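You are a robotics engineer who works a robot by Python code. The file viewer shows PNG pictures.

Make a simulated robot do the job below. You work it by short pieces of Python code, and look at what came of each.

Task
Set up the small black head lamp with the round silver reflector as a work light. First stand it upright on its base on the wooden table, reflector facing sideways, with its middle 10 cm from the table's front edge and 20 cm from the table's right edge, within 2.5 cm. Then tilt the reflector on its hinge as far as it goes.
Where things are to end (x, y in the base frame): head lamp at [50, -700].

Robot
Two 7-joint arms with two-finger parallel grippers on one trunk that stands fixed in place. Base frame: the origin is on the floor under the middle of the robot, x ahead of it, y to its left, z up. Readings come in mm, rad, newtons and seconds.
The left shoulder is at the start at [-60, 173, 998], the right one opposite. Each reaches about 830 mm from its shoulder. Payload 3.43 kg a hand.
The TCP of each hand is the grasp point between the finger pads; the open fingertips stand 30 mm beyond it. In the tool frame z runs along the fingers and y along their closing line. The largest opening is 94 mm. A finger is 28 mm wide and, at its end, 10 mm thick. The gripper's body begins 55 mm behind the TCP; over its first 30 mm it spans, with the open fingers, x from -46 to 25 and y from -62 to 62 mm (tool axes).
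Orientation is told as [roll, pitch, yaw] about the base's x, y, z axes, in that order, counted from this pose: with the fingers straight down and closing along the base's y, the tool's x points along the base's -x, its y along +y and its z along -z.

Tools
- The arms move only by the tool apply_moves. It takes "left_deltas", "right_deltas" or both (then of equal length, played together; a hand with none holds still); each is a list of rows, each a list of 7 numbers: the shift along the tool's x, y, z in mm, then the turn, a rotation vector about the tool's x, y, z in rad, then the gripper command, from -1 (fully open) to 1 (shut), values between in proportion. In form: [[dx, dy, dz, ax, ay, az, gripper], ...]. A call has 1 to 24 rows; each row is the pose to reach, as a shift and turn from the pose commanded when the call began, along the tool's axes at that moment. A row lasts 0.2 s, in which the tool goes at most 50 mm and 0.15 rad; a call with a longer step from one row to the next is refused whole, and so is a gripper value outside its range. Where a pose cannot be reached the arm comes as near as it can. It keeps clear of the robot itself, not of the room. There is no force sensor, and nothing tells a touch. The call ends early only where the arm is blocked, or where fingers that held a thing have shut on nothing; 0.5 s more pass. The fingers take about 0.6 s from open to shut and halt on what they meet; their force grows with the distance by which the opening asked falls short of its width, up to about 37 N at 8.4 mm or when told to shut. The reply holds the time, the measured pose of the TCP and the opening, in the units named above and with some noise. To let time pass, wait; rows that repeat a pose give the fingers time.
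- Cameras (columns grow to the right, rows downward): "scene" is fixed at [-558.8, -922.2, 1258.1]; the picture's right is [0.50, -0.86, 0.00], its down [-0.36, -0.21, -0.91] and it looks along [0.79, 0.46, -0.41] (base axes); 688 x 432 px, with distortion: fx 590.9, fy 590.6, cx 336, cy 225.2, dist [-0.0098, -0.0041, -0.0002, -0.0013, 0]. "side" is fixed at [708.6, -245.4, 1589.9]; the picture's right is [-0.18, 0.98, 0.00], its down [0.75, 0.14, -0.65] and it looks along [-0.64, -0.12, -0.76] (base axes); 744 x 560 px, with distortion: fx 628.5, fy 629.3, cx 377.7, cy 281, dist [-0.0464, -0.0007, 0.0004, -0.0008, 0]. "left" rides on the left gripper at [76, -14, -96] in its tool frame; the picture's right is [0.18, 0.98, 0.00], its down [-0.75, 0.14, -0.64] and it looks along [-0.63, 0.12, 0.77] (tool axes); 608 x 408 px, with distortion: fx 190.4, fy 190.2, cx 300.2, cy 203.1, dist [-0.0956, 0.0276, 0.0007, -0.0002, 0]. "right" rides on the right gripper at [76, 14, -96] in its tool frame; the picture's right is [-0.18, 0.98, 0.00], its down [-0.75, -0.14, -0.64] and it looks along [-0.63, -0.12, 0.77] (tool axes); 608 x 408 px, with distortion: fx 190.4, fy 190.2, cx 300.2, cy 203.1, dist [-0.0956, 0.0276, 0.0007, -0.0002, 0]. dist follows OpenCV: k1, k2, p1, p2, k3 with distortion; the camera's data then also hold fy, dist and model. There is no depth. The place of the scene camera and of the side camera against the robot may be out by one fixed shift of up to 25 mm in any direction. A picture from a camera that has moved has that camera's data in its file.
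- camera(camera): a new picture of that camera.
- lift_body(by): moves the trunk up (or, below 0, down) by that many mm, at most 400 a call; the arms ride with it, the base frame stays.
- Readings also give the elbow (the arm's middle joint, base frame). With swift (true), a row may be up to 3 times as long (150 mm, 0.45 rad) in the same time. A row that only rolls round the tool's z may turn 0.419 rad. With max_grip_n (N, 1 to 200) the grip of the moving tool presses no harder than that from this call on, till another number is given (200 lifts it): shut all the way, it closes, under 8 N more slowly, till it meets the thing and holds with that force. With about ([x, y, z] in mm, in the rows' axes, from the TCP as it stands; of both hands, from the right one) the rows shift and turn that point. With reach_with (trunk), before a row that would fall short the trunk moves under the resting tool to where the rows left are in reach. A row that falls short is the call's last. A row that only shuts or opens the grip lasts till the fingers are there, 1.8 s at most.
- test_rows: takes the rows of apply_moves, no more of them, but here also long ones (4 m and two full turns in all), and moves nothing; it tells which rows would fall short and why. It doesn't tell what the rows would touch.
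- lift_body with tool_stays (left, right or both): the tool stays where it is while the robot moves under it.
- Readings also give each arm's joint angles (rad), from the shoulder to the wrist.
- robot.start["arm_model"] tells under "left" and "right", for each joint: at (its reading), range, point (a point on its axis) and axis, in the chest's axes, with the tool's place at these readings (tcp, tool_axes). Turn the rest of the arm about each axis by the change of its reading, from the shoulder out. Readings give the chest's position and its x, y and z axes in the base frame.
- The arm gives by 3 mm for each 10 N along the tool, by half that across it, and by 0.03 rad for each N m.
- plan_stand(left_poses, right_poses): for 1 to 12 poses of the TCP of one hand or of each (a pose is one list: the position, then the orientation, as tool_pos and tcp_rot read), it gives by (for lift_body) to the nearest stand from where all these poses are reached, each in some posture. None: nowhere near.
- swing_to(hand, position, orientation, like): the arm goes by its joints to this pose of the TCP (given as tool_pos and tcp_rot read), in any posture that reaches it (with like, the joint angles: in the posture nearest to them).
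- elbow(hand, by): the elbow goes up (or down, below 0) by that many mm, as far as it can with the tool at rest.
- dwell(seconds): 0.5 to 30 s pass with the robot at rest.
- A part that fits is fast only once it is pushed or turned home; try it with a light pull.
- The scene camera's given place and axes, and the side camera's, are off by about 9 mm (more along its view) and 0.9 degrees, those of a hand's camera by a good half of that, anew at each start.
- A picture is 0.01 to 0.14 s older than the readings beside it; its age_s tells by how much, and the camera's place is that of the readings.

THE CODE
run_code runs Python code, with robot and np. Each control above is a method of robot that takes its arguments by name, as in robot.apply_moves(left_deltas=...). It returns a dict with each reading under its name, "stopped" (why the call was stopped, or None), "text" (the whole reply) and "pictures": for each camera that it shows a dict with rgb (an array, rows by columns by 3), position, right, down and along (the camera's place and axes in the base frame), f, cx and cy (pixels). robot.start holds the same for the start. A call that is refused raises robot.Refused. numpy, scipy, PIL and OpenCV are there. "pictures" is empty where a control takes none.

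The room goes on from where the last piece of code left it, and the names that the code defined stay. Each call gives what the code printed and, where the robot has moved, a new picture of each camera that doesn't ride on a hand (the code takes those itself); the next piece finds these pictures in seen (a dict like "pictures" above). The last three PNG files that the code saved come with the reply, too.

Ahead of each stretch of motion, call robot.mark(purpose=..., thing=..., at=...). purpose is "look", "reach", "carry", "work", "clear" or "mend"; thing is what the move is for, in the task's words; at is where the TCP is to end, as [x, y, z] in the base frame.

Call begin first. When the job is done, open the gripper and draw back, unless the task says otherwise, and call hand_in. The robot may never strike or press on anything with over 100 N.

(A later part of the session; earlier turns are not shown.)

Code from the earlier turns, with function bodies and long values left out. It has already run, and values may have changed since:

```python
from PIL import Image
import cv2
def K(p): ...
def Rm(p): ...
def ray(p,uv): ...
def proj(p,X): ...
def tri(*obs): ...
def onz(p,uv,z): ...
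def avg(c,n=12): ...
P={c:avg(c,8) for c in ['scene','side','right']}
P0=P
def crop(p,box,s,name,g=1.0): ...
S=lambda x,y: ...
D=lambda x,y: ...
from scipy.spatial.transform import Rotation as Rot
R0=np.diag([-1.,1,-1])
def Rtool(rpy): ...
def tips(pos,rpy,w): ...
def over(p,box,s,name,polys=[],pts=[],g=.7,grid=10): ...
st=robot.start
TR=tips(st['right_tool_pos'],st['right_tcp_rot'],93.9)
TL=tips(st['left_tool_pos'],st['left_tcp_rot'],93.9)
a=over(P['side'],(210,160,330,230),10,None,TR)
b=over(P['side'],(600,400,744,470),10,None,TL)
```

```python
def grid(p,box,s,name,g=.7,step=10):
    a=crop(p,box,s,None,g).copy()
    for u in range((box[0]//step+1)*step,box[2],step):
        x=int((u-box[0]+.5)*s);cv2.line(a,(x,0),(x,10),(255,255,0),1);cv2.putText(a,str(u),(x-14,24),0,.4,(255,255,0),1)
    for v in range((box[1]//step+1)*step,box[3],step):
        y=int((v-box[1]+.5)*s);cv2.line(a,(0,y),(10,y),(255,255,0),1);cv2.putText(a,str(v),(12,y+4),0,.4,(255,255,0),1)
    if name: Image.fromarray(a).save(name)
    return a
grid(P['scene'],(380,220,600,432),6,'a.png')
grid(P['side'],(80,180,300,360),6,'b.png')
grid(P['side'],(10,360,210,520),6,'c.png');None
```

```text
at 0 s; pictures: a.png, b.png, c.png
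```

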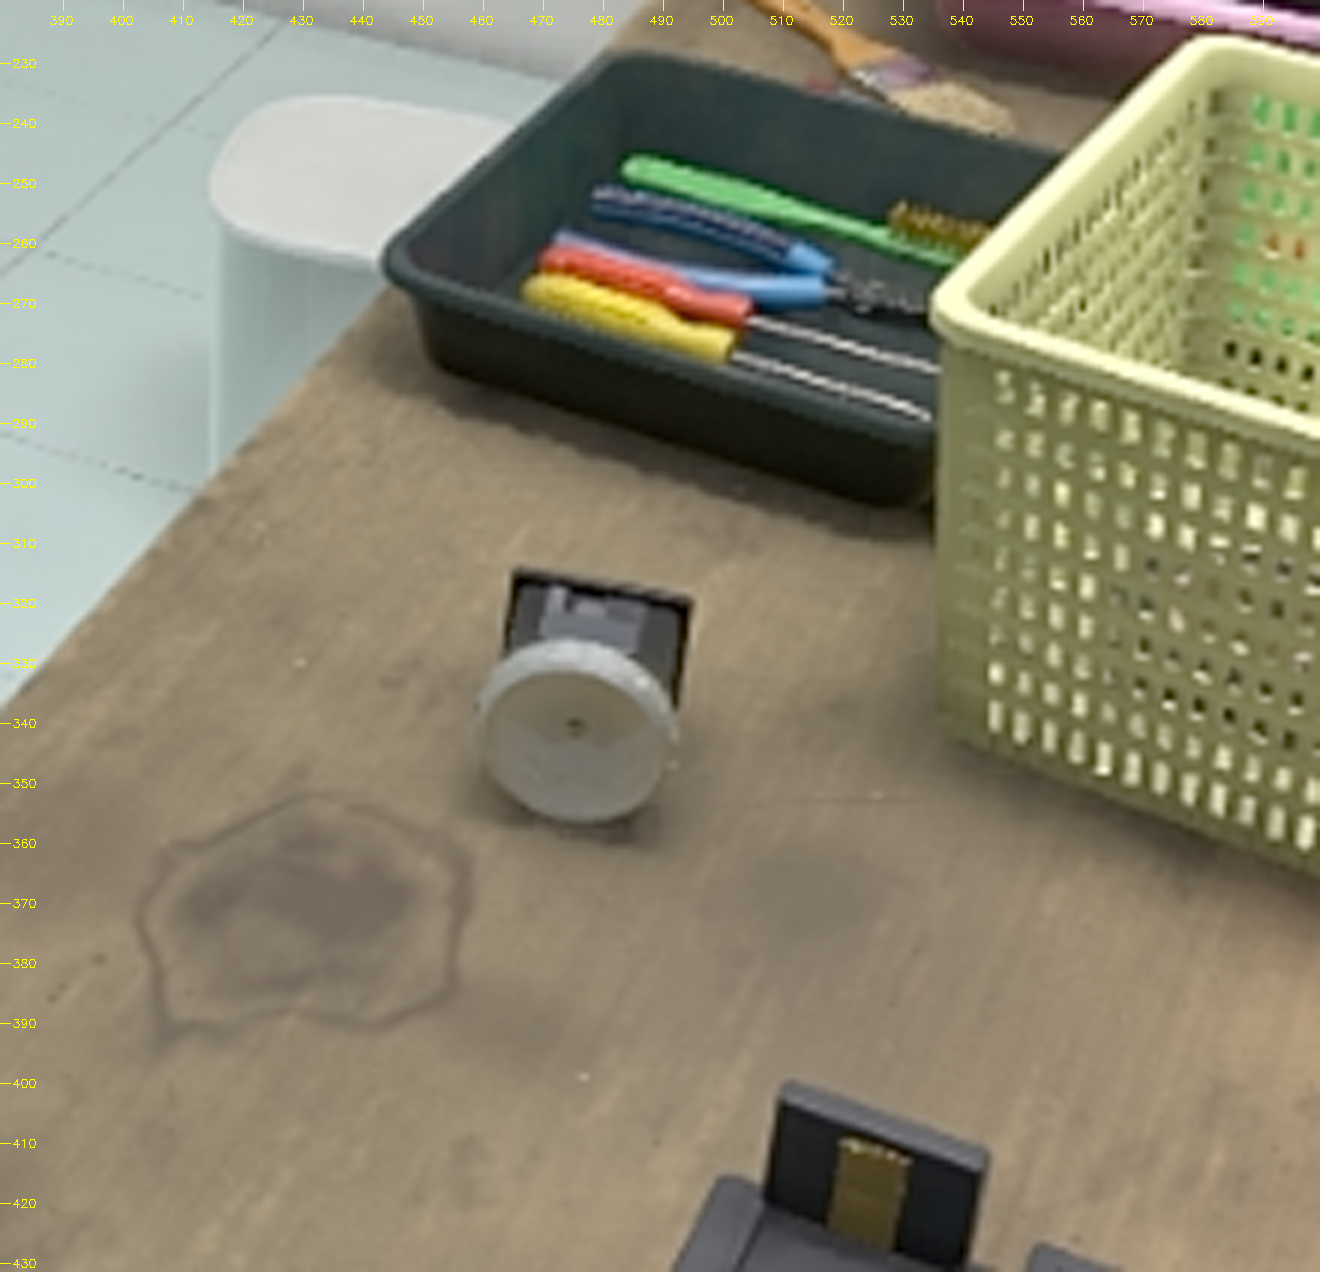

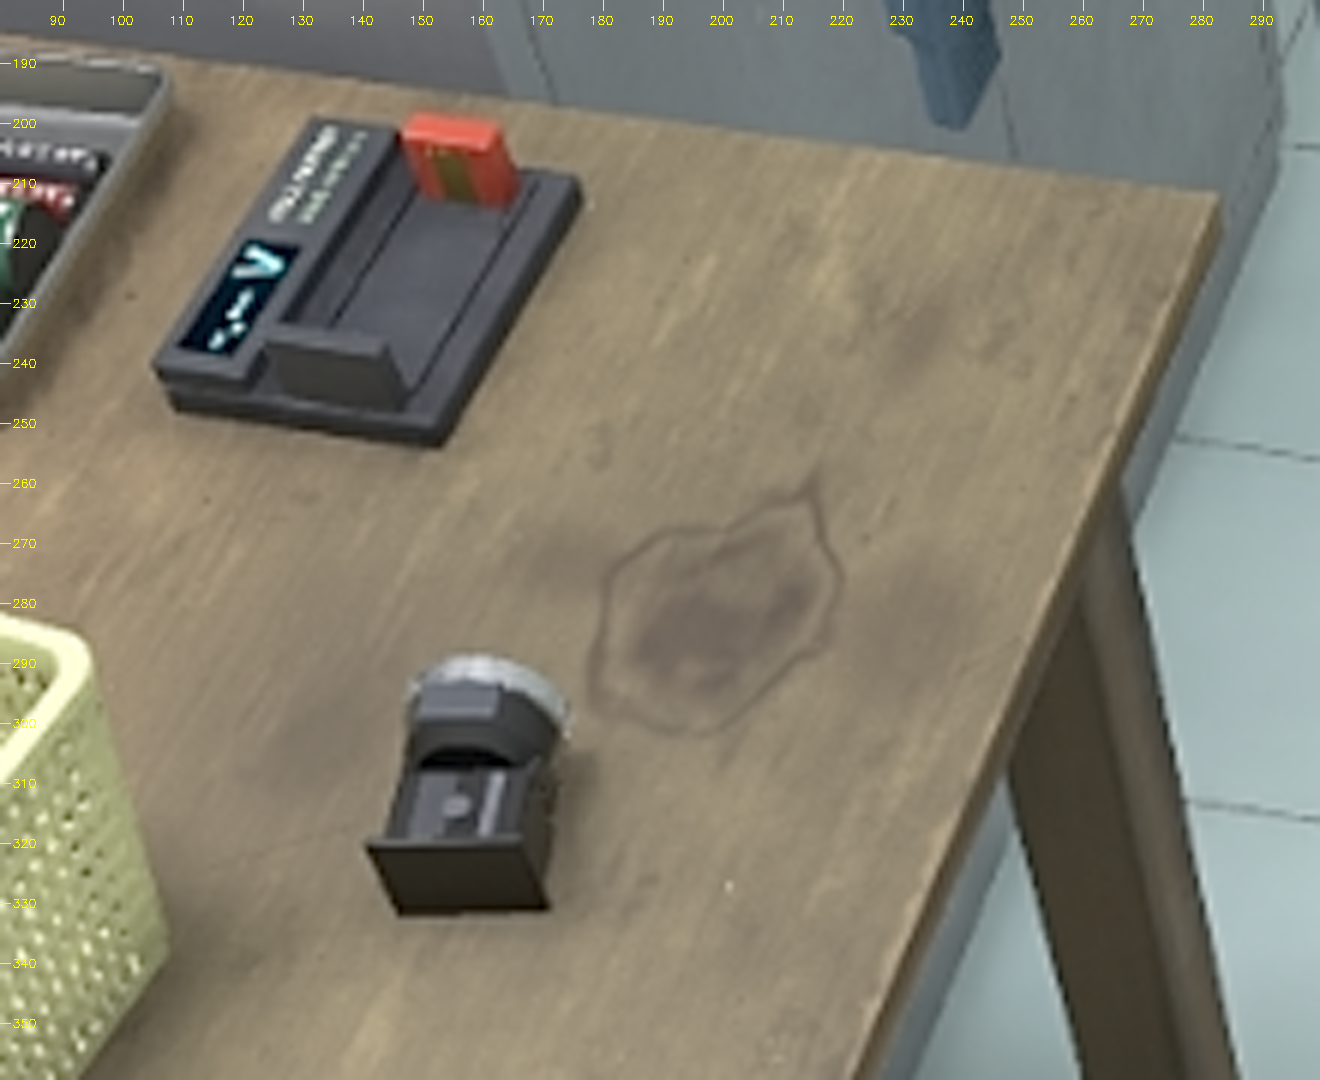

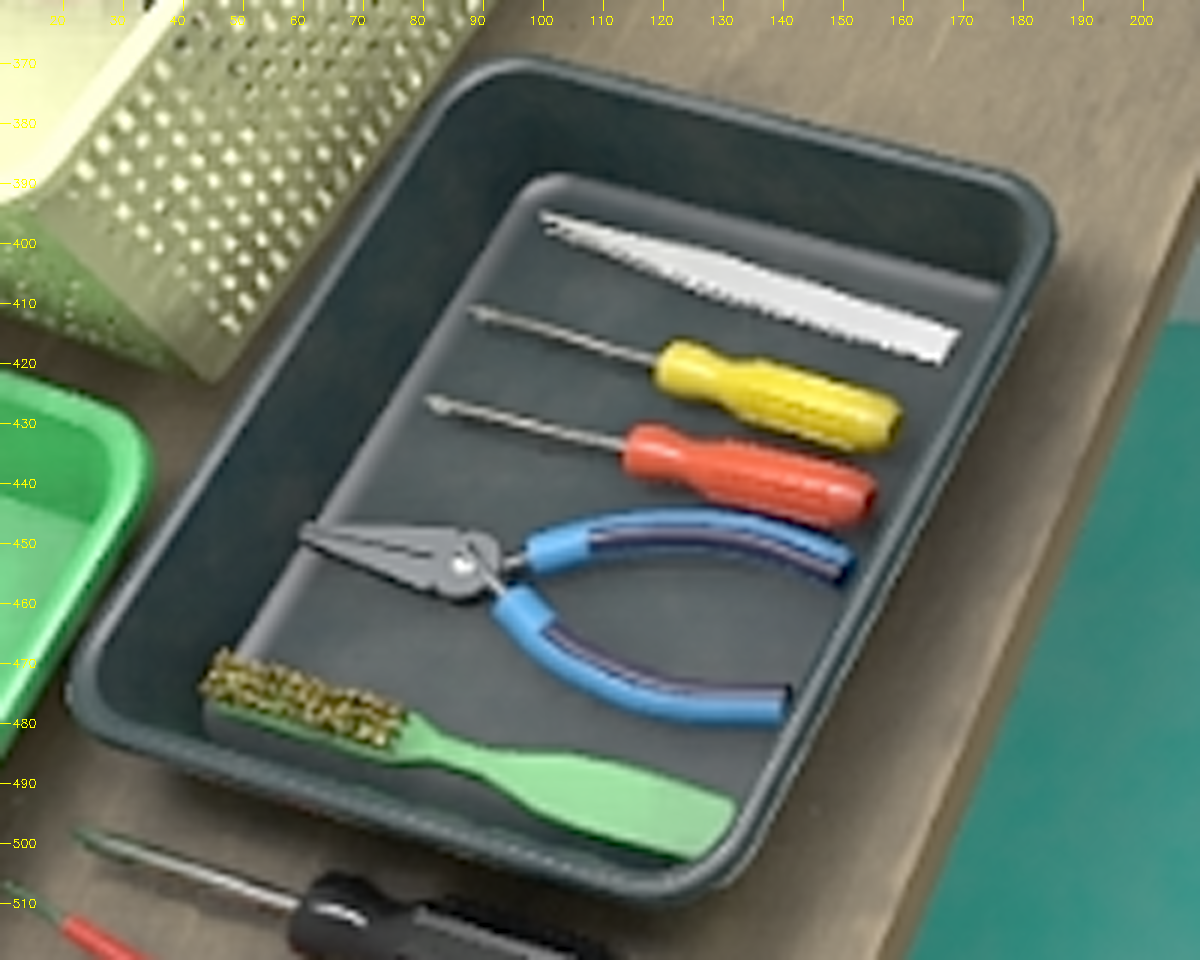

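```python
from scipy.optimize import least_squares
def C(x0,y0,s): return lambda x,y:(x0+x/s-.5,y0+y/s-.5)
s1=C(270,150,10);s2=C(130,40-70,10);d1=C(210,160,10);d2=C(600,400-70,10);r1=C(170,110,5)
sA=C(380,220,6);dA=C(80,180,6);dB=C(10,360,6);rA=C(0,0,4);sF=C(0,0,2);dF=C(0,0,2)
RP=np.array(st['right_tool_pos']);LP=np.array(st['left_tool_pos'])
def T(p,x,y): return p+np.array([x*13.3,y,-30])
I,O=47,56.5
views={'scene':('scene',P0['scene']),'side':('side',P0['side']),'r0':('right',P0['right'])}
known=[('scene',s1(190,347),T(RP,-1,I)),('scene',s1(300,290),T(RP,1,I)),('scene',s1(135,332),T(RP,-1,O)),
('scene',s1(810,483),T(RP,-1,-I)),('scene',s1(875,495),T(RP,-1,-O)),('scene',s1(973,430),T(RP,1,-O)),
('scene',s2(408,1146),T(LP,-1,O)),('scene',s2(530,1132),T(LP,1,I)),('scene',s2(780,1203),T(LP,-1,-I)),('scene',s2(898,1184),T(LP,1,-O)),
('side',d1(308,420),T(RP,1,-I)),('side',d1(370,295),T(RP,-1,-I)),('side',d1(250,408),T(RP,1,-O)),
('side',d1(945,498),T(RP,1,I)),('side',d1(1008,507),T(RP,1,O)),('side',d1(1058,378),T(RP,-1,O)),
('side',d2(122,1138),T(LP,1,-O)),('side',d2(215,1156),T(LP,1,-I)),('side',d2(1172,1305),T(LP,1,I)),('side',d2(1270,1320),T(LP,1,O)),
('r0',r1(340,258),T(RP,-1,-I)),('r0',r1(400,397),T(RP,1,-I)),('r0',r1(998,147),T(RP,-1,I)),('r0',r1(992,310),T(RP,1,I))]
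feats={'speck':([('scene',sA(300,662)),('side',dA(729,886))],'t'),
'dspeck':([('scene',sA(99,959)),('side',dA(865,538))],'t'),
'stain':([('scene',sA(172,1028)),('side',dA(811,494))],'t'),
'w1':([('scene',sA(783,1088)),('side',dA(384,338))],None),
'w2':([('scene',sA(987,1160)),('side',dA(268,331))],None),
'ys':([('scene',sA(733,354)),('side',dB(655,363)),('r0',rA(1010,910))],None),
'rs':([('scene',sA(750,320)),('side',dB(623,447)),('r0',rA(1023,934))],None),
'pl+':([('scene',S(255,197)),('side',D(470,503))],None),
'pl-':([('scene',S(557,243)),('side',D(208,505))],None),
'tb':([('side',dA(441,447)),('r0',rA(577,424))],'t'),
'tt':([('side',dA(152,368)),('r0',rA(380,478))],None),
'corner':([('side',dA(1216,195))],'t'),
'e1':([('side',dA(842,1078))],'e'),'e2':([('side',dB(870,955))],'e'),
'e3':([('scene',sA(0,712))],'e'),'e4':([('scene',sA(380,298))],'e'),'e5':([('scene',sF(590,863))],'e'),'e6':([('scene',sF(1055,355))],'e'),
'e7':([('r0',rA(916,0))],'e'),'e8':([('r0',rA(1055,450))],'e'),'e9':([('r0',rA(1160,830))],'e'),
}
def adj(p,c):
    q=dict(p);R=Rm(p);q['position']=p['position']+R.T@c[:3]
    R2=Rot.from_rotvec(c[3:]).as_matrix()@R
    u,_,vt=np.linalg.svd(R2);R2=u@vt
    q['right'],q['down'],q['along']=R2;return q
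def BA():
    global CAL,FX,ZT
    names=list(feats)
    X0=[]
    for n in names:
        ob,t=feats[n]
        X0.append(tri(*[(views[v][1],uv) for v,uv in ob])[0] if len(ob)>1 else onz(views[ob[0][0]][1],ob[0][1],745))
    x0=np.r_[np.zeros(18),745,-600,0,np.ravel(X0)]
    def res(x,verbose=False):
        cal={'scene':x[:6],'side':x[6:12],'right':x[12:18]};zt,ye,sl=x[18:21];X=x[21:].reshape(-1,3)
        V={k:adj(p,cal[c]) for k,(c,p) in views.items()};r=[]
        for v,uv,Xk in known:
            e=proj(V[v],Xk)[0]-uv;r+=list(e/.6)
            if verbose and np.abs(e).max()>1: print('known',v,e.round(1))
        for n,Xi in zip(names,X):
            ob,t=feats[n]
            for v,uv in ob:
                e=proj(V[v],Xi)[0]-uv;r+=list(e/.6)
                if verbose and np.abs(e).max()>1: print(n,v,e.round(1))
            if t: r.append((Xi[2]-zt)/.3)
            if t=='e' or n=='corner': r.append((Xi[1]-ye-sl*Xi[0])/.5)
        for c,sp,sr in(('scene',15,.012),('side',15,.012),('right',4,.007)): r+=list(cal[c][:3]/sp)+list(cal[c][3:]/sr)
        return np.array(r)
    s=least_squares(res,x0,x_scale='jac',loss='soft_l1');x=s.x;res(x,True)
    CAL={'scene':x[:6],'side':x[6:12],'right':x[12:18]};ZT=x[18];FX=dict(zip(names,x[21:].reshape(-1,3)))
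    print('cost',s.cost,'table',x[18:21].round(3))
    for c in CAL: print(c,CAL[c].round(4))
    for n in names: print(n,FX[n].round(1))
np.set_printoptions(suppress=True)
BA()
```

```text
ys scene [1.1 0.2]
ys r0 [1.2 0.5]
rs r0 [ 1.5 -0. ]
e8 r0 [-2.3  0.2]
cost 27.838248512168484 table [ 740.806 -603.303    0.   ]
scene [-9.3435  9.9002  1.995  -0.0014  0.007   0.0136]
side [ 0.6194 -3.8278  7.4141 -0.      0.0094  0.0052]
right [-3.1726  5.8681  4.7172  0.0067  0.0044  0.0096]
speck [ 146.  -657.8  740.8]
dspeck [  15.7 -664.9  740.8]
stain [   2.6 -688.   740.8]
w1 [   1.  -815.4  783.6]
w2 [   3.2 -853.6  781.8]
ys [ 338.2 -710.7  751.7]
rs [ 361.  -708.5  751.8]
pl+ [ 164.4 -703.1  773.5]
pl- [ 173.8 -745.   774.6]
tb [   7.  -807.5  740.9]
tt [   8.1 -896.   762.6]
corner [-147.7 -603.4  740.8]
e1 [ 201.  -603.5  740.8]
e2 [ 462.4 -603.1  740.8]
e3 [  87.1 -603.3  740.8]
e4 [ 335.7 -603.3  740.8]
e5 [-131.7 -603.4  740.8]
e6 [ 916.4 -603.2  740.8]
e7 [ -85.  -603.2  740.8]
e8 [  64.  -603.   740.8]
e9 [ 292.2 -603.1  740.8]
at 0 s; pictures: none, as the robot has not moved
```

```python
def cal(p,c): return adj(p,CAL[c])
Vs,Vd,Vr=cal(P0['scene'],'scene'),cal(P0['side'],'side'),cal(P0['right'],'right')
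print('plate bottom',onz(Vd,D(263,629),ZT),onz(Vd,D(520,617),ZT))
pc=(FX['pl+']+FX['pl-'])/2; t=FX['pl+']-FX['pl-'];t[2]=0;t/=np.linalg.norm(t);f=np.array([-t[1],t[0],0]);print(pc,t,f)
O0=np.array([pc[0],pc[1],ZT])
def onpl(p,uv,n,p0):
    o,d=ray(p,uv);return o+d*((p0-o)@n)/(d@n)
def loc(X): X=X-O0;return np.array([X@f,X@t,X[2]]).round(1)
for uv in[(263,629),(520,617),(208,512),(470,512)]: print(loc(onpl(Vd,D(*uv),f,O0)))
def W(a,b,c): return O0+a*f+b*t+np.array([0,0,c])
def circ(a,c,r,b=0): return [W(a,b+r*np.cos(h),c+r*np.sin(h)) for h in np.linspace(0,2*np.pi,40)]
print('button',loc(tri((Vs,S(385,262)),(Vd,D(360,442)))[0]))
print('tab rear+',loc(tri((Vs,S(310,275)),(Vd,D(428,295)))[0]),'tab rear-',loc(tri((Vs,S(468,298)),(Vd,D(290,298)))[0]))
pol=[circ(58,24,22.5),circ(50,24,22.5),[W(0,-21.5,0),W(0,21.5,0),W(0,21.5,33),W(0,-21.5,33)]]
a=over(Vs,(440,295,520,375),10,None,pol);b=over(Vd,(120,270,200,350),10,None,pol);c=over(Vr,(180,130,260,210),10,'c.png',pol)
Image.fromarray(np.hstack([a,b])).save('a.png')
```

```text
plate bottom [ 174.2 -745.1  740.8] [ 163.6 -703.5  740.8]
[ 169.13544675 -724.09422636  774.05722108] [-0.21831073  0.97587931  0.        ] [-0.97587931 -0.21831073  0.        ]
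[  0.  -21.8  -0.4]
[-0.  21.7  1.2]
[  0.  -21.5  31.9]
[ 0.  20.9 30.3]
button [12.4  1.3 33.5]
tab rear+ [35.1 10.6 43.5] tab rear- [ 34.5 -11.5  44.2]
at 0 s; pictures: c.png, a.png
```

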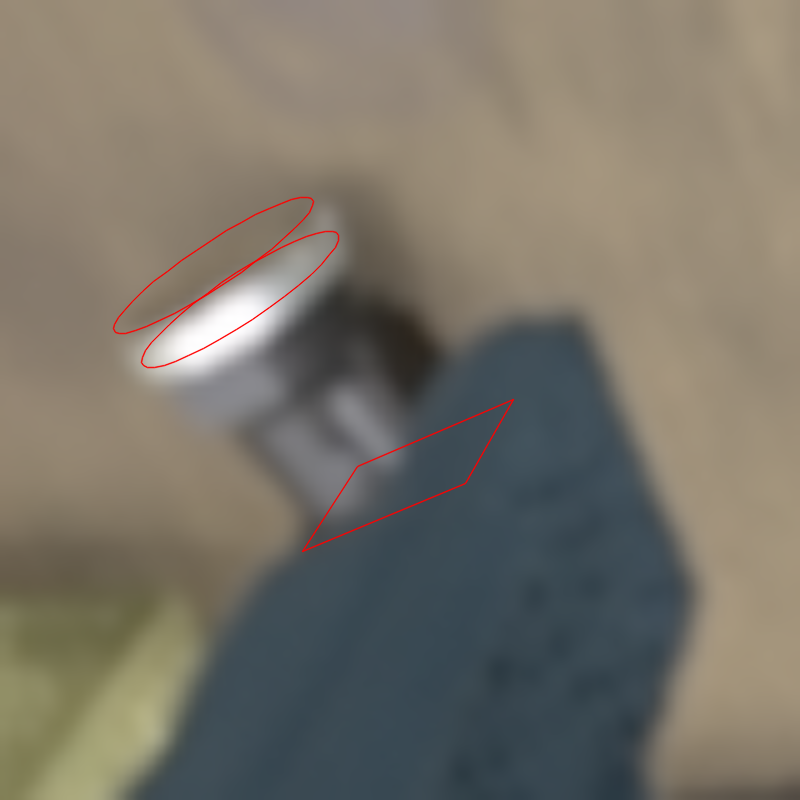

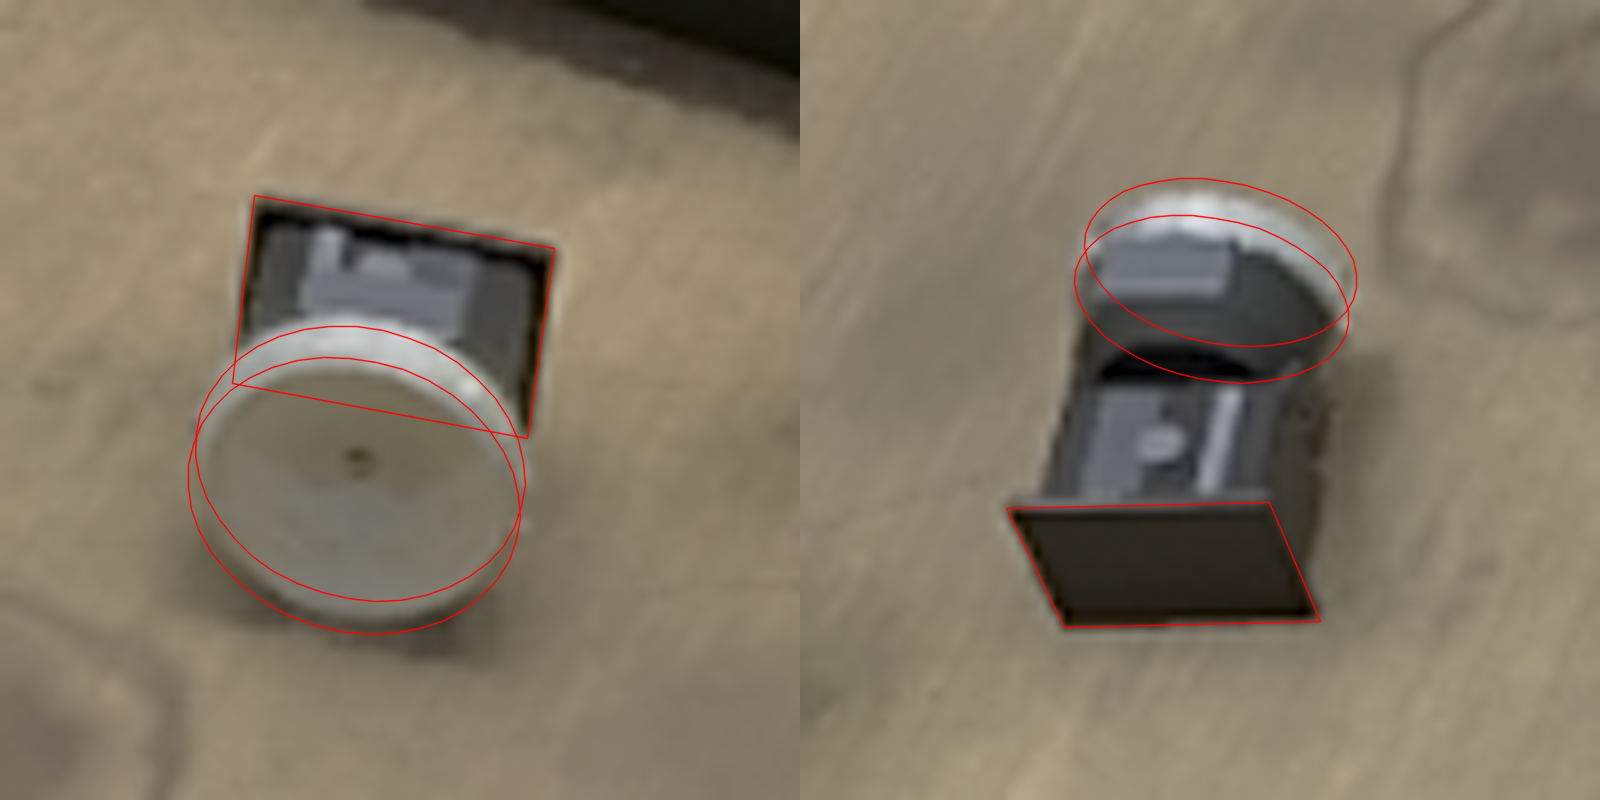

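```python
print('basket near corner',tri((Vs,sA(940,312)),(Vd,dA(88,640))))
print('basket far corner',tri((Vs,sA(1205,40)),(Vd,dB(40,195))))
print('basket foot',onz(Vs,sA(942,735),ZT),onz(Vd,dA(170,950),ZT))
yaw0=np.arctan2(-f[1],-f[0]);print(yaw0,W(15,0,35))
cur={'p':np.array(st['right_tool_pos']),'R':Rtool([0,0,0])}
def g_of(w): return float(np.clip(1-2*w/94,-1,1))
def rows_for(poses):
    out=[]
    for p,R,g in poses:
        out.append(list(cur['R'].T@(p-cur['p']))+list(Rot.from_matrix(cur['R'].T@R).as_rotvec())+[g])
    return [[float(v) for v in r] for r in out]
poses=[(W(15,0,110),Rtool([0,0,yaw0]),-.5),(W(15,0,35),Rtool([0,0,yaw0]),-.5),(np.array([62,-701,776.]),Rtool([0,0,0]),-.5),(np.array([20,-701,785.]),Rtool([0,-.5,0]),-.5),(np.array([40,-701,795.]),Rtool([0,0.1,0]),-.5),(np.array([55,-701,800.]),Rtool([0,0.7,0]),-.5)]
print(robot.test_rows(right_deltas=rows_for(poses))['text'])
```

```text
basket near corner (array([ 183.2, -789.1,  861.2]), [0.2, 0.2])
basket far corner (array([ 374.5, -810.1,  859.5]), [2.3, 2.3])
basket foot [ 198.8 -803.4  740.8] [ 196.7 -803.1  740.8]
0.22008311356289634 [ 154.49725713 -727.36888735  775.80631378]
every row is in reach
at 0 s; pictures: scene, side
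```

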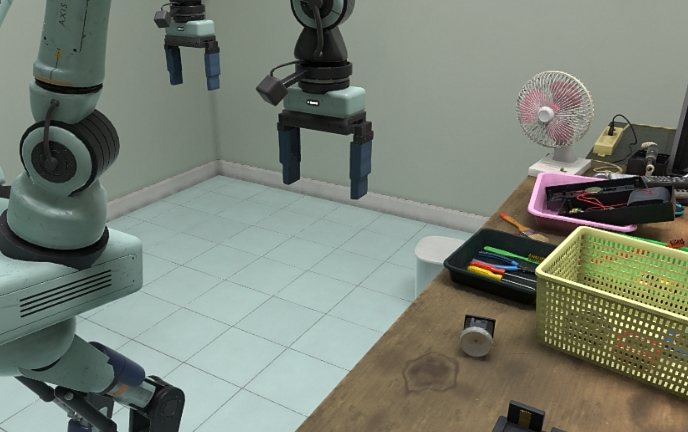

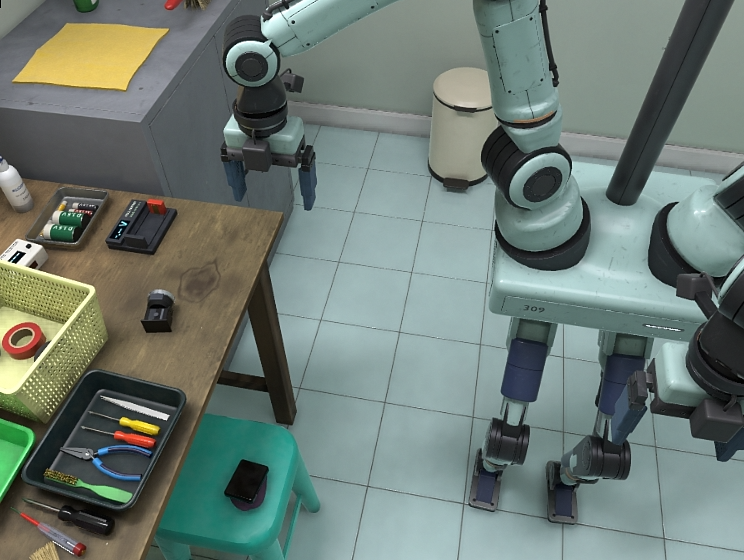

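```python
from scipy.spatial.transform import Slerp
def ease(n): u=np.arange(1,n+1)/n; return .5-.5*np.cos(np.pi*u)
def bez(Ps,u):
    Ps=[np.array(p,float) for p in Ps]
    while len(Ps)>1: Ps=[a+(b-a)*u for a,b in zip(Ps,Ps[1:])]
    return Ps[0]
def seg(Ps,Ra,Rb,ga,gb,n):
    sl=Slerp([0,1],Rot.from_matrix([Ra,Rb]))
    return [(bez(Ps,u),sl(min(u,1)).as_matrix(),ga+(gb-ga)*u) for u in ease(n)]
def run(poses,**kw):
    global last
    r=robot.apply_moves(right_deltas=rows_for(poses),**kw);last=r
    cur['p'],cur['R'],cur['g']=poses[-1]
    print('stopped',r['stopped'],'t',r['time'],'cmd',cur['p'].round(1),'meas',r['right_tool_pos'],r['right_tcp_rot'],'w',r['right_width'])
    return r
pit=-np.radians(20)
Rg=Rtool([0,pit,yaw0]);zt_=Rg[:,2]
Pg=W(12,0,10)-30*zt_
Ppre=Pg-55*zt_
print(Pg,Ppre)
robot.mark(purpose='reach',thing='head lamp',at=[float(v) for v in Pg])
run(seg([cur['p'],Ppre-70*zt_+np.array([0,15,0]),Ppre],cur['R'],Rg,-1,g_of(70),13))
H1=avg('right',8);S1=avg('scene',4);D1=avg('side',4)
pol=[circ(54,24,22.5),circ(47,24,22.5),[W(0,-21.5,0),W(0,21.5,0),W(0,21.5,33),W(0,-21.5,33)]]
tp=list(tips(last['right_tool_pos'],last['right_tcp_rot'],last['right_width']))
over(cal(H1,'right'),(0,0,608,300),2,'a.png',pol+tp)
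grid(H1,(240,70,370,190),8,'b.png',.6);None
```

```text
[ 147.41178362 -728.9539552   778.99709241] [ 129.05441268 -733.06062194  830.68018655]
stopped None t 3.0 cmd [ 129.1 -733.1  830.7] meas [129.6, -732.0, 829.6] [0.002, -0.354, 0.216] w 71.0
at 3 s; pictures: scene, side, a.png, b.png
```

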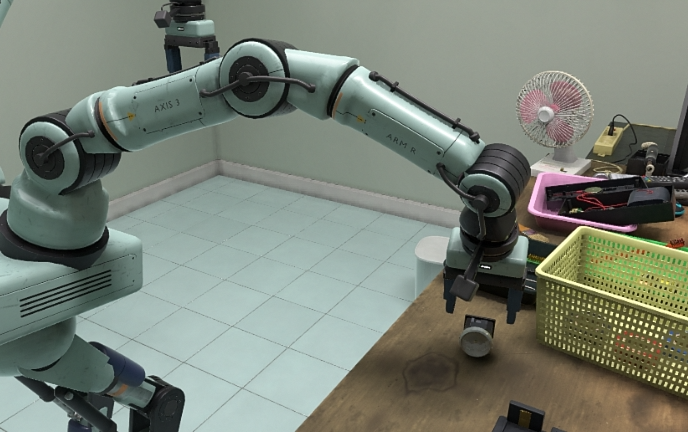

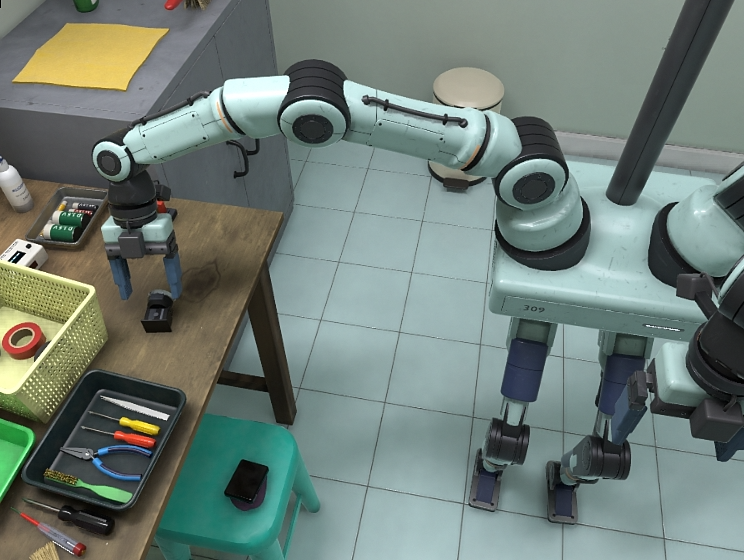

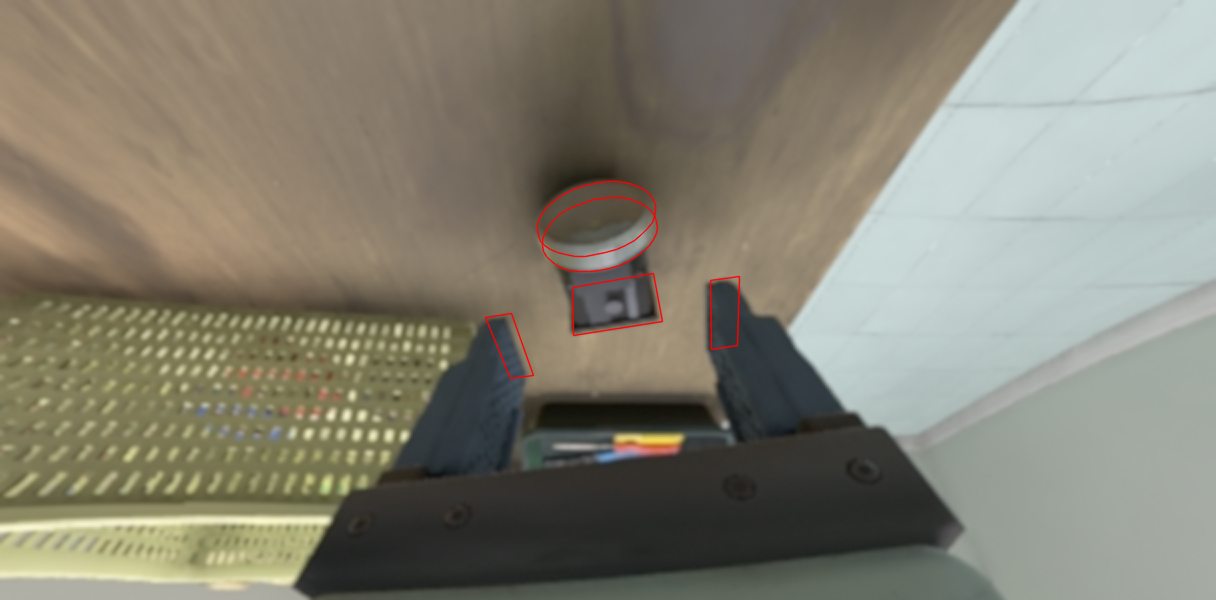

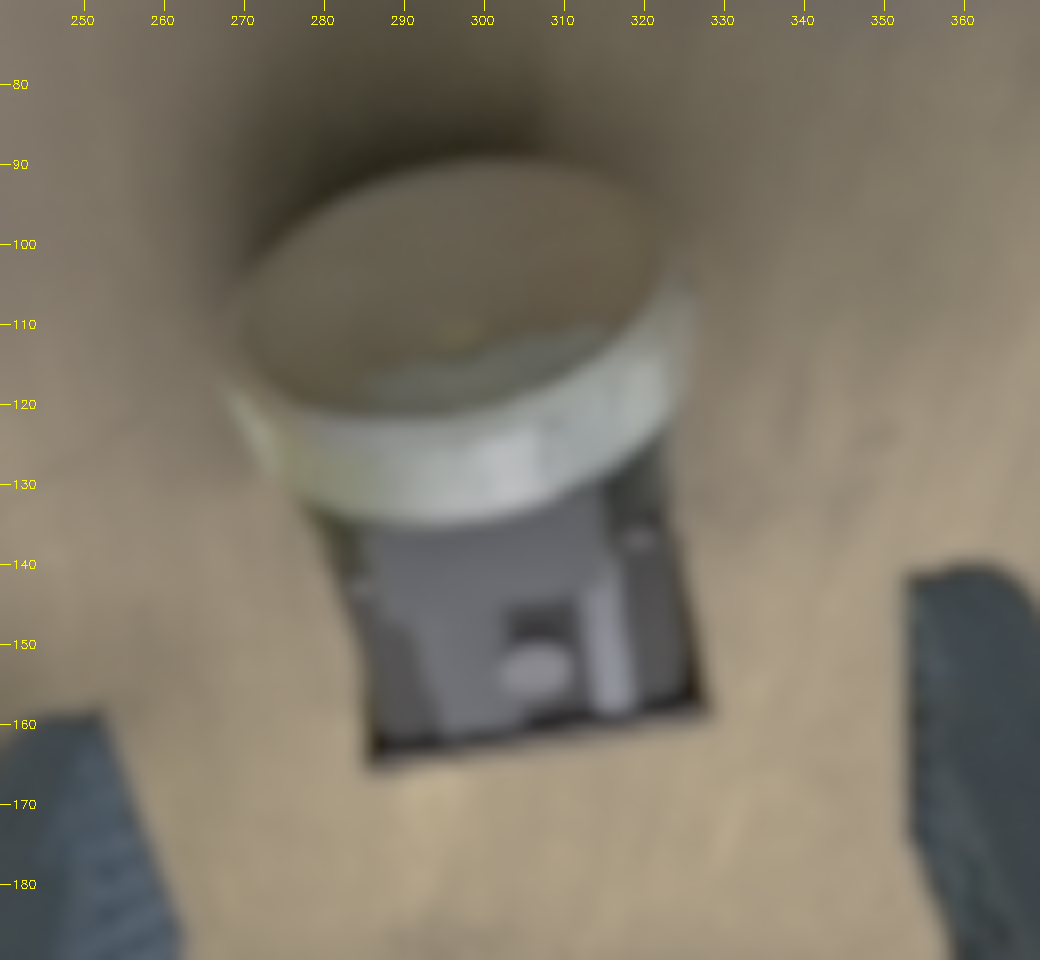

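```python
def meas(n=6):
    rs=[robot.camera(camera='right') for i in range(n)]
    return rs
r=robot.camera(camera='right');print(r.keys());print(r['text'])
a=over(cal(S1,'scene'),(430,280,530,365),10,'a.png',pol+tp);b=over(cal(D1,'side'),(100,260,200,345),10,'b.png',pol+tp)
```

```text
dict_keys(['stopped', 'text', 'taken', 'pictures'])
taken
at 3 s; pictures: a.png, b.png
```

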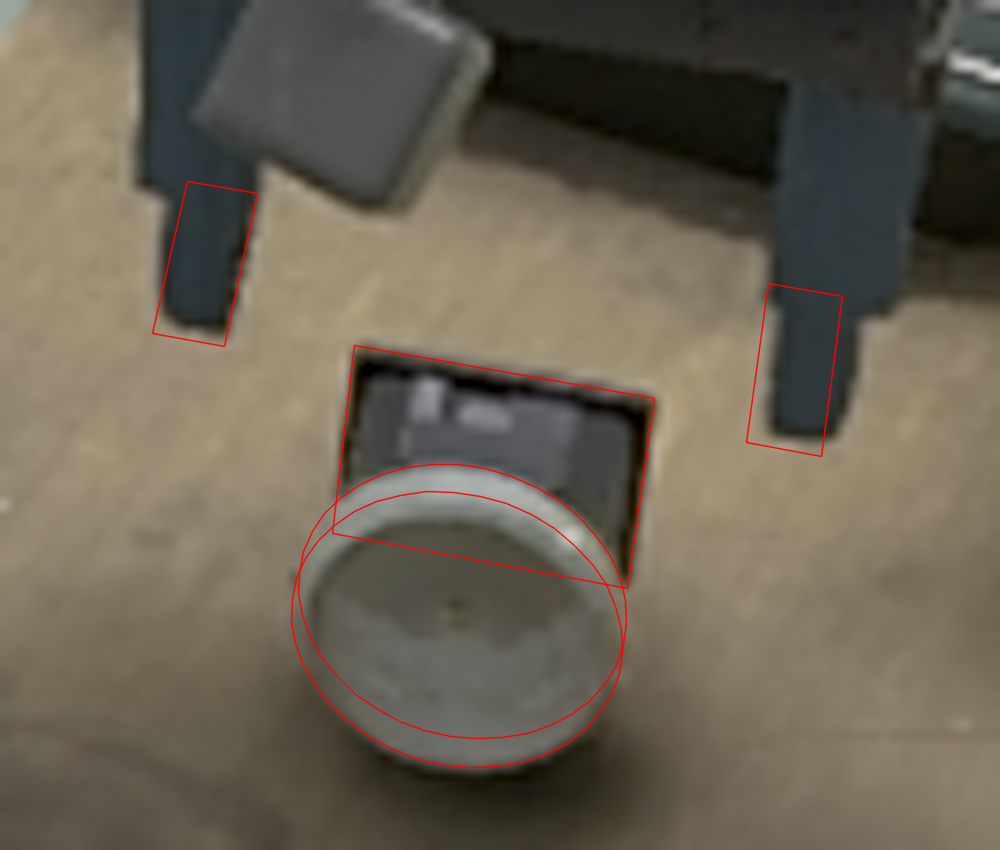

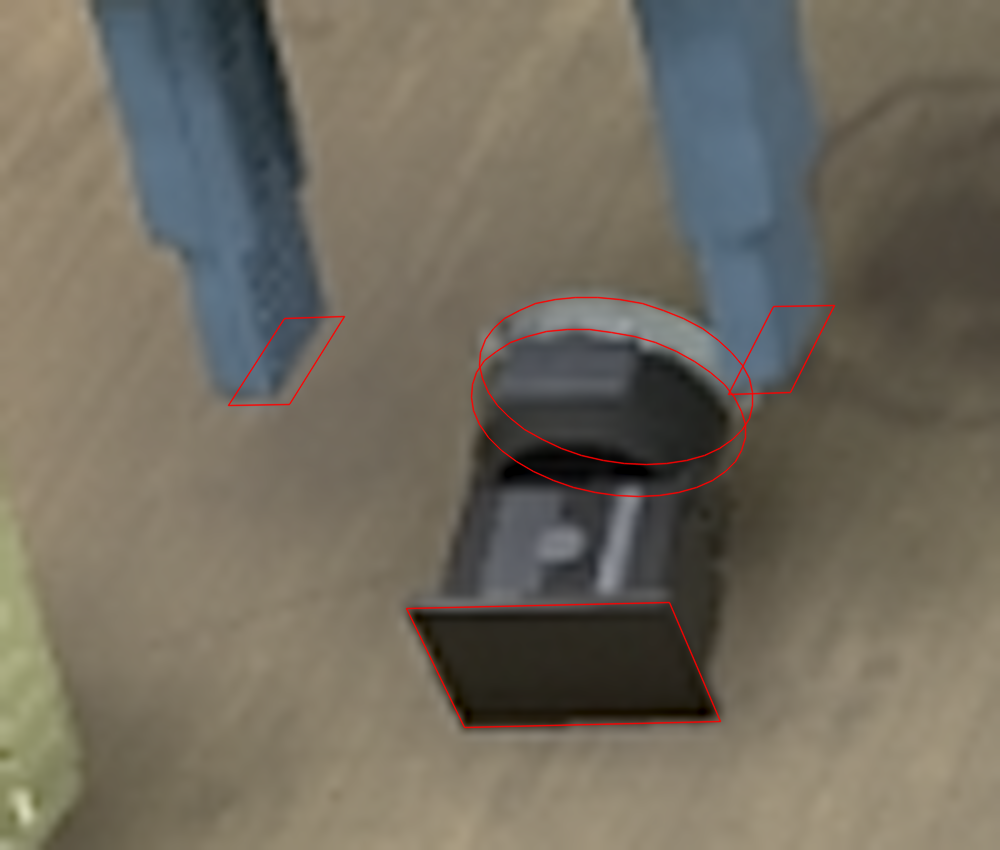

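```python
views['r1']=('right',H1)
h1=C(240,70,8);hF=C(0,0,2);s3=C(430,280,10);d3=C(100,260,10)
print(H1['position'],cur['p']+cur['R']@np.array([76,14,-96]))
p1=np.array(last['right_tool_pos']);R1=Rtool(last['right_tcp_rot'])
def T1(x,y): return p1+R1@np.array([x*13.,y,30])
I1,O1=36.,45.5
known+= [('scene',s3(226,333),T1(1,I1)),('scene',s3(160,322),T1(1,O1)),('scene',s3(768,432),T1(1,-I1)),('scene',s3(838,442),T1(1,-O1)),
('side',d3(273,397),T1(-1,-I1)),('side',d3(215,397),T1(-1,-O1)),('side',d3(328,314),T1(1,-I1)),
('r1',h1(103,708),T1(1,-I1)),('r1',h1(185,930),T1(-1,-I1)),('r1',h1(903,574),T1(1,I1)),('r1',h1(910,835),T1(-1,I1))]
feats['pl+'][0].append(('r1',h1(712,716)));feats['pl-'][0].append(('r1',h1(364,775)))
feats['ys'][0].append(('r1',hF(613,440)));feats['e10']=([('r1',hF(1020,0))],'e');feats['e11']=([('r1',hF(790,325))],'e')
feats['button']=([('scene',S(385,262)),('side',D(360,442)),('r1',h1(535,670))],None)
BA()
Vs,Vd,V1=cal(S1,'scene'),cal(D1,'side'),cal(H1,'right')
pc=(FX['pl+']+FX['pl-'])/2; t=FX['pl+']-FX['pl-'];t[2]=0;t/=np.linalg.norm(t);f=np.array([-t[1],t[0],0]);O0=np.array([pc[0],pc[1],ZT]);print(O0,np.arctan2(-f[1],-f[0]))
X,e=tri((V1,h1(640,538)),(Vd,D(490,372)));print('lug',loc(X),e)
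print('lug-',loc(onz(V1,h1(362,588),X[2])))
# fit bezel circles
fr=[(V1,h1(*u)) for u in[(490,155),(350,183),(245,280),(620,185),(400,420),(560,385),(290,400)]]+[(Vs,S(*u)) for u in[(370,622),(250,575),(480,585),(360,365)]]
rr=[(V1,h1(*u)) for u in[(430,526),(300,497),(560,500),(660,430),(692,340)]]+[(Vs,S(*u)) for u in[(355,315),(250,345),(470,365)]]+[(Vd,D(*u)) for u in [(480,262),(525,300)]]
fr+=[(Vd,D(*u)) for u in[(395,190),(480,213),(320,210)]]
def cres(x):
    a1,a2,c,r,b=x;o=[]
    for L,a in((fr,a1),(rr,a2)):
        pts=np.array([W(a,b+r*np.cos(h),c+r*np.sin(h)) for h in np.linspace(0,2*np.pi,1500)])
        for p,uv in L: o.append(np.linalg.norm(proj(p,pts)-uv,axis=1).min())
    return o
s=least_squares(cres,[54,46,24,22.5,0.1],diff_step=1e-3);print(s.x,np.round(s.fun,1))
```

```text
[  25.1 -741.3  893.1] [  24.26208543 -742.15733058  894.89714725]
known scene [ 1.  -0.2]
known scene [ 1.1 -0.3]
known side [1.1 0.2]
known side [ 1.2 -0.1]
known r0 [-2.8  0.2]
known r0 [-2.6  0.5]
known scene [-1.1 -0.3]
known r1 [ 1.3 -0.3]
known r1 [1.4 0.4]
known r1 [-0.1 -1.1]
ys scene [ 1.4 -0.2]
ys r1 [ 0.1 -1.5]
rs scene [ 1.1 -0. ]
e8 r0 [-2.9  0.2]
e9 r0 [-1.7  0.2]
cost 49.1062051524451 table [ 739.53  -602.112   -0.003]
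scene [-8.716   8.6297  2.0932  0.0005  0.0083  0.0098]
side [-3.9386 -4.2337  6.9328  0.0004  0.0042  0.0067]
right [-2.7764  6.7606  2.8697  0.0021 -0.0002  0.0062]
speck [ 145.5 -656.9  739.5]
dspeck [  15.4 -663.8  739.6]
stain [   2.4 -686.8  739.6]
w1 [   0.7 -814.4  782.4]
w2 [   2.9 -852.7  780.5]
ys [ 337.8 -710.2  750.8]
rs [ 360.3 -708.1  750.1]
pl+ [ 164.1 -702.8  772.3]
pl- [ 173.1 -744.6  773.2]
tb [   5.9 -806.1  739.6]
tt [   6.7 -895.3  760.2]
corner [-148.7 -601.9  739.5]
e1 [ 200.4 -602.8  739.6]
e2 [ 461.9 -603.2  739.5]
e3 [  87.1 -602.3  739.5]
e4 [ 334.3 -603.   739.5]
e5 [-131.3 -601.8  739.5]
e6 [ 908.5 -604.5  739.5]
e7 [ -87.3 -601.6  739.5]
e8 [  62.6 -602.   739.5]
e9 [ 291.7 -602.7  739.5]
e10 [  57.3 -602.4  739.5]
e11 [ 205.5 -602.9  739.4]
button [ 156.  -725.   772.9]
[ 168.62787385 -723.7251542   739.52980115] 0.21173136517706131
lug [28.2 16.9 31.2] [2.4, 2.4]
lug- [ 26.9 -15.4  31.2]
[56.07162232 44.73296178 23.95689599 21.29782263  0.13555977] [0.4 0.5 0.2 1.4 0.5 0.3 0.4 0.3 0.  0.4 0.5 0.1 0.2 0.2 0.1 0.8 0.2 0.2
 0.9 0.1 0.1 0.3 0.7 0.6]
at 3 s; pictures: none, as the robot has not moved
```

```python
yaw0=0.215
Rg=Rtool([0,pit,yaw0]);zt_=Rg[:,2]
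Pg=W(11.5,0,10.5)-30*zt_
robot.mark(purpose='reach',thing='head lamp',at=[float(v) for v in Pg])
run(seg([cur['p'],Pg],cur['R'],Rg,cur['g'],g_of(62),6)+[(Pg,Rg,1.0)],max_grip_n=18)
H2=avg('right',8);S2=avg('scene',4);D2=avg('side',4)
def model(): return [circ(56,24,21.5),circ(45,24,21.5),[W(0,-21.5,0),W(0,21.5,0),W(0,21.5,33),W(0,-21.5,33)]]
def tipnow(): return list(tips(last['right_tool_pos'],last['right_tcp_rot'],last['right_width']))
over(cal(H2,'right'),(230,70,380,210),7,'a.png',model(),g=.6)
a=over(cal(S2,'scene'),(430,280,530,365),8,None,model());b=over(cal(D2,'side'),(100,260,200,345),8,None,model())
Image.fromarray(np.hstack([a,b])).save('b.png')
```

```text
stopped None t 5.9 cmd [ 147.4 -728.3  778.2] meas [148.1, -728.5, 777.1] [0.003, -0.354, 0.216] w 43.1
at 6 s; pictures: scene, side, a.png, b.png
```

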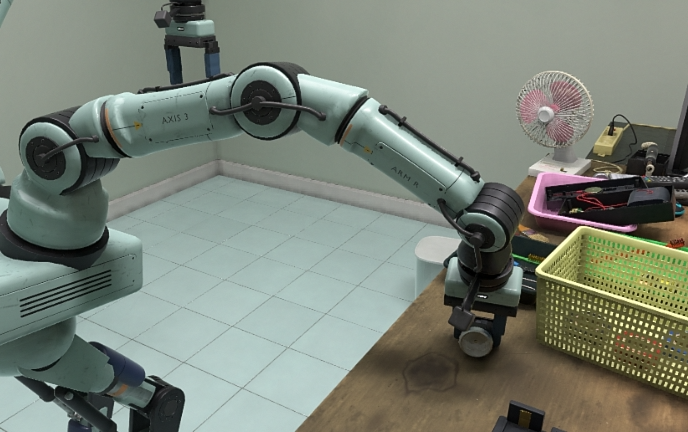

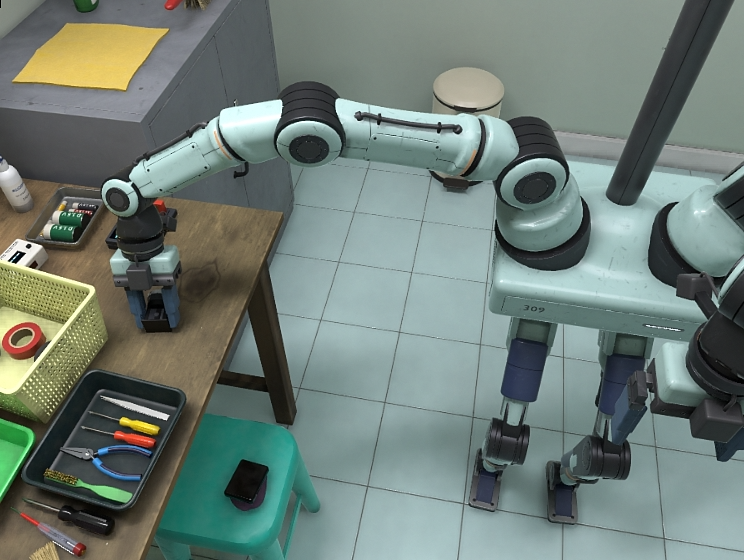

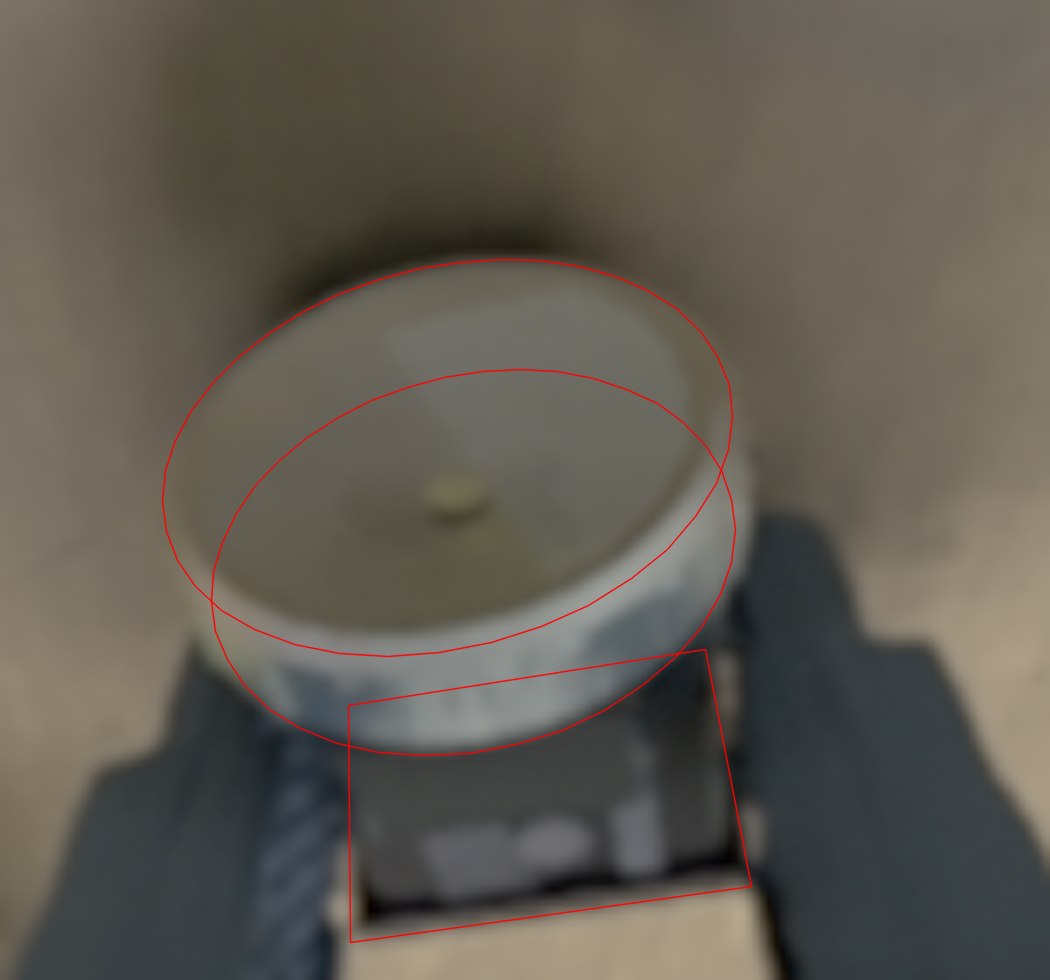

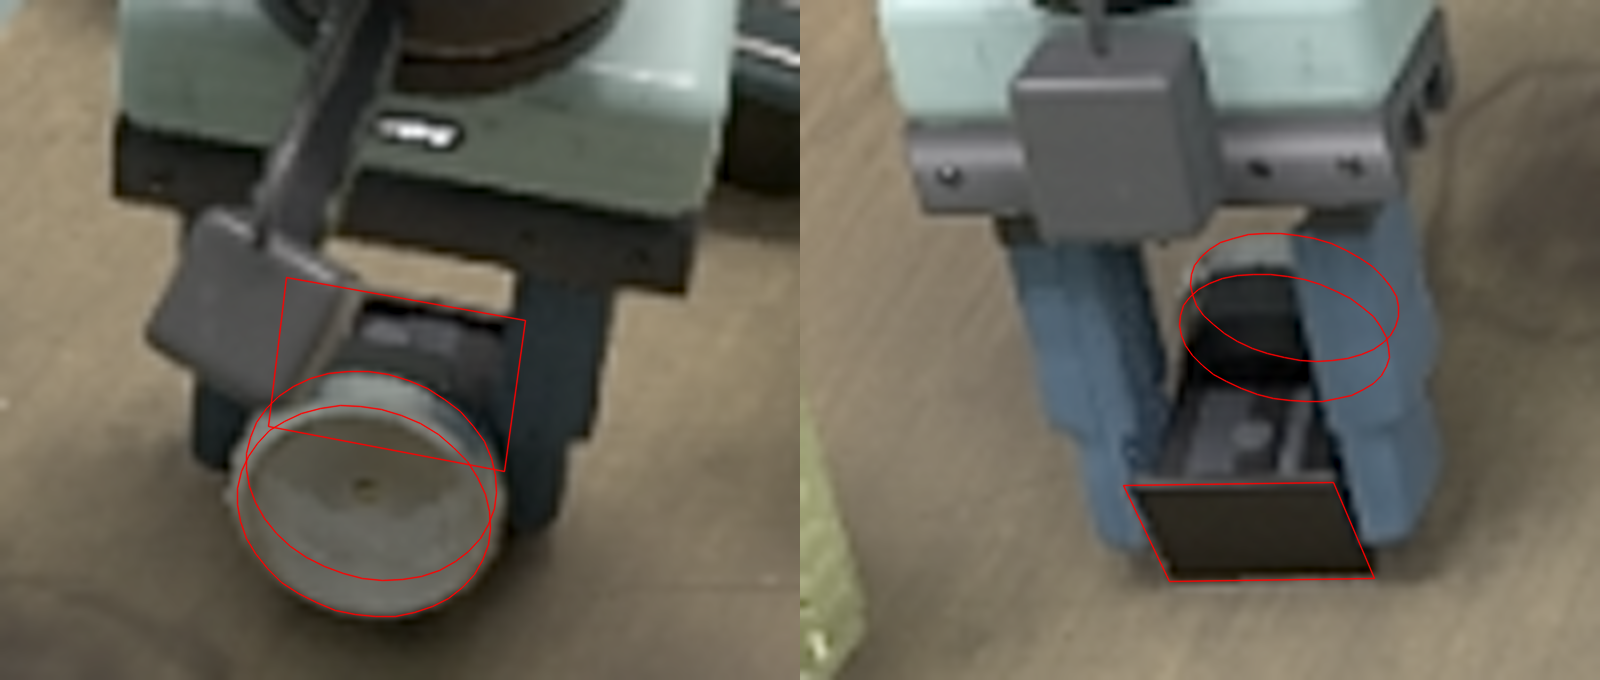

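```python
Oold,fold,told=O0.copy(),f.copy(),t.copy()
yaw1=0.0
f=np.array([-np.cos(yaw1),-np.sin(yaw1),0]);t=np.array([-np.sin(yaw1),np.cos(yaw1),0])
O0=np.array([50.5,-701,ZT])-26*f
Rp=Rtool([0,pit,yaw1]);Pp=W(11.5,0,10.5)-30*Rp[:,2]
robot.mark(purpose='carry',thing='head lamp',at=[float(v) for v in Pp])
up=np.array([0,0,42.])
run(seg([cur['p'],cur['p']+up,Pp+up,Pp],cur['R'],Rp,1,1,12))
H3=avg('right',8);S3=avg('scene',4);D3=avg('side',4)
def show(H,S_,D_,polys):
    over(cal(H,'right'),(230,60,380,210),7,'a.png',polys,g=.6)
    a=over(cal(S_,'scene'),(385,305,485,400),8,None,polys,g=.6);b=over(cal(D_,'side'),(135,220,235,315),8,None,polys,g=.6)
    Image.fromarray(np.hstack([a,b])).save('b.png')
show(H3,S3,D3,model())
```

```text
stopped None t 8.7 cmd [  54.7 -701.   778.2] meas [54.5, -701.6, 777.0] [0.001, -0.348, 0.004] w 43.1
at 9 s; pictures: scene, side, a.png, b.png
```

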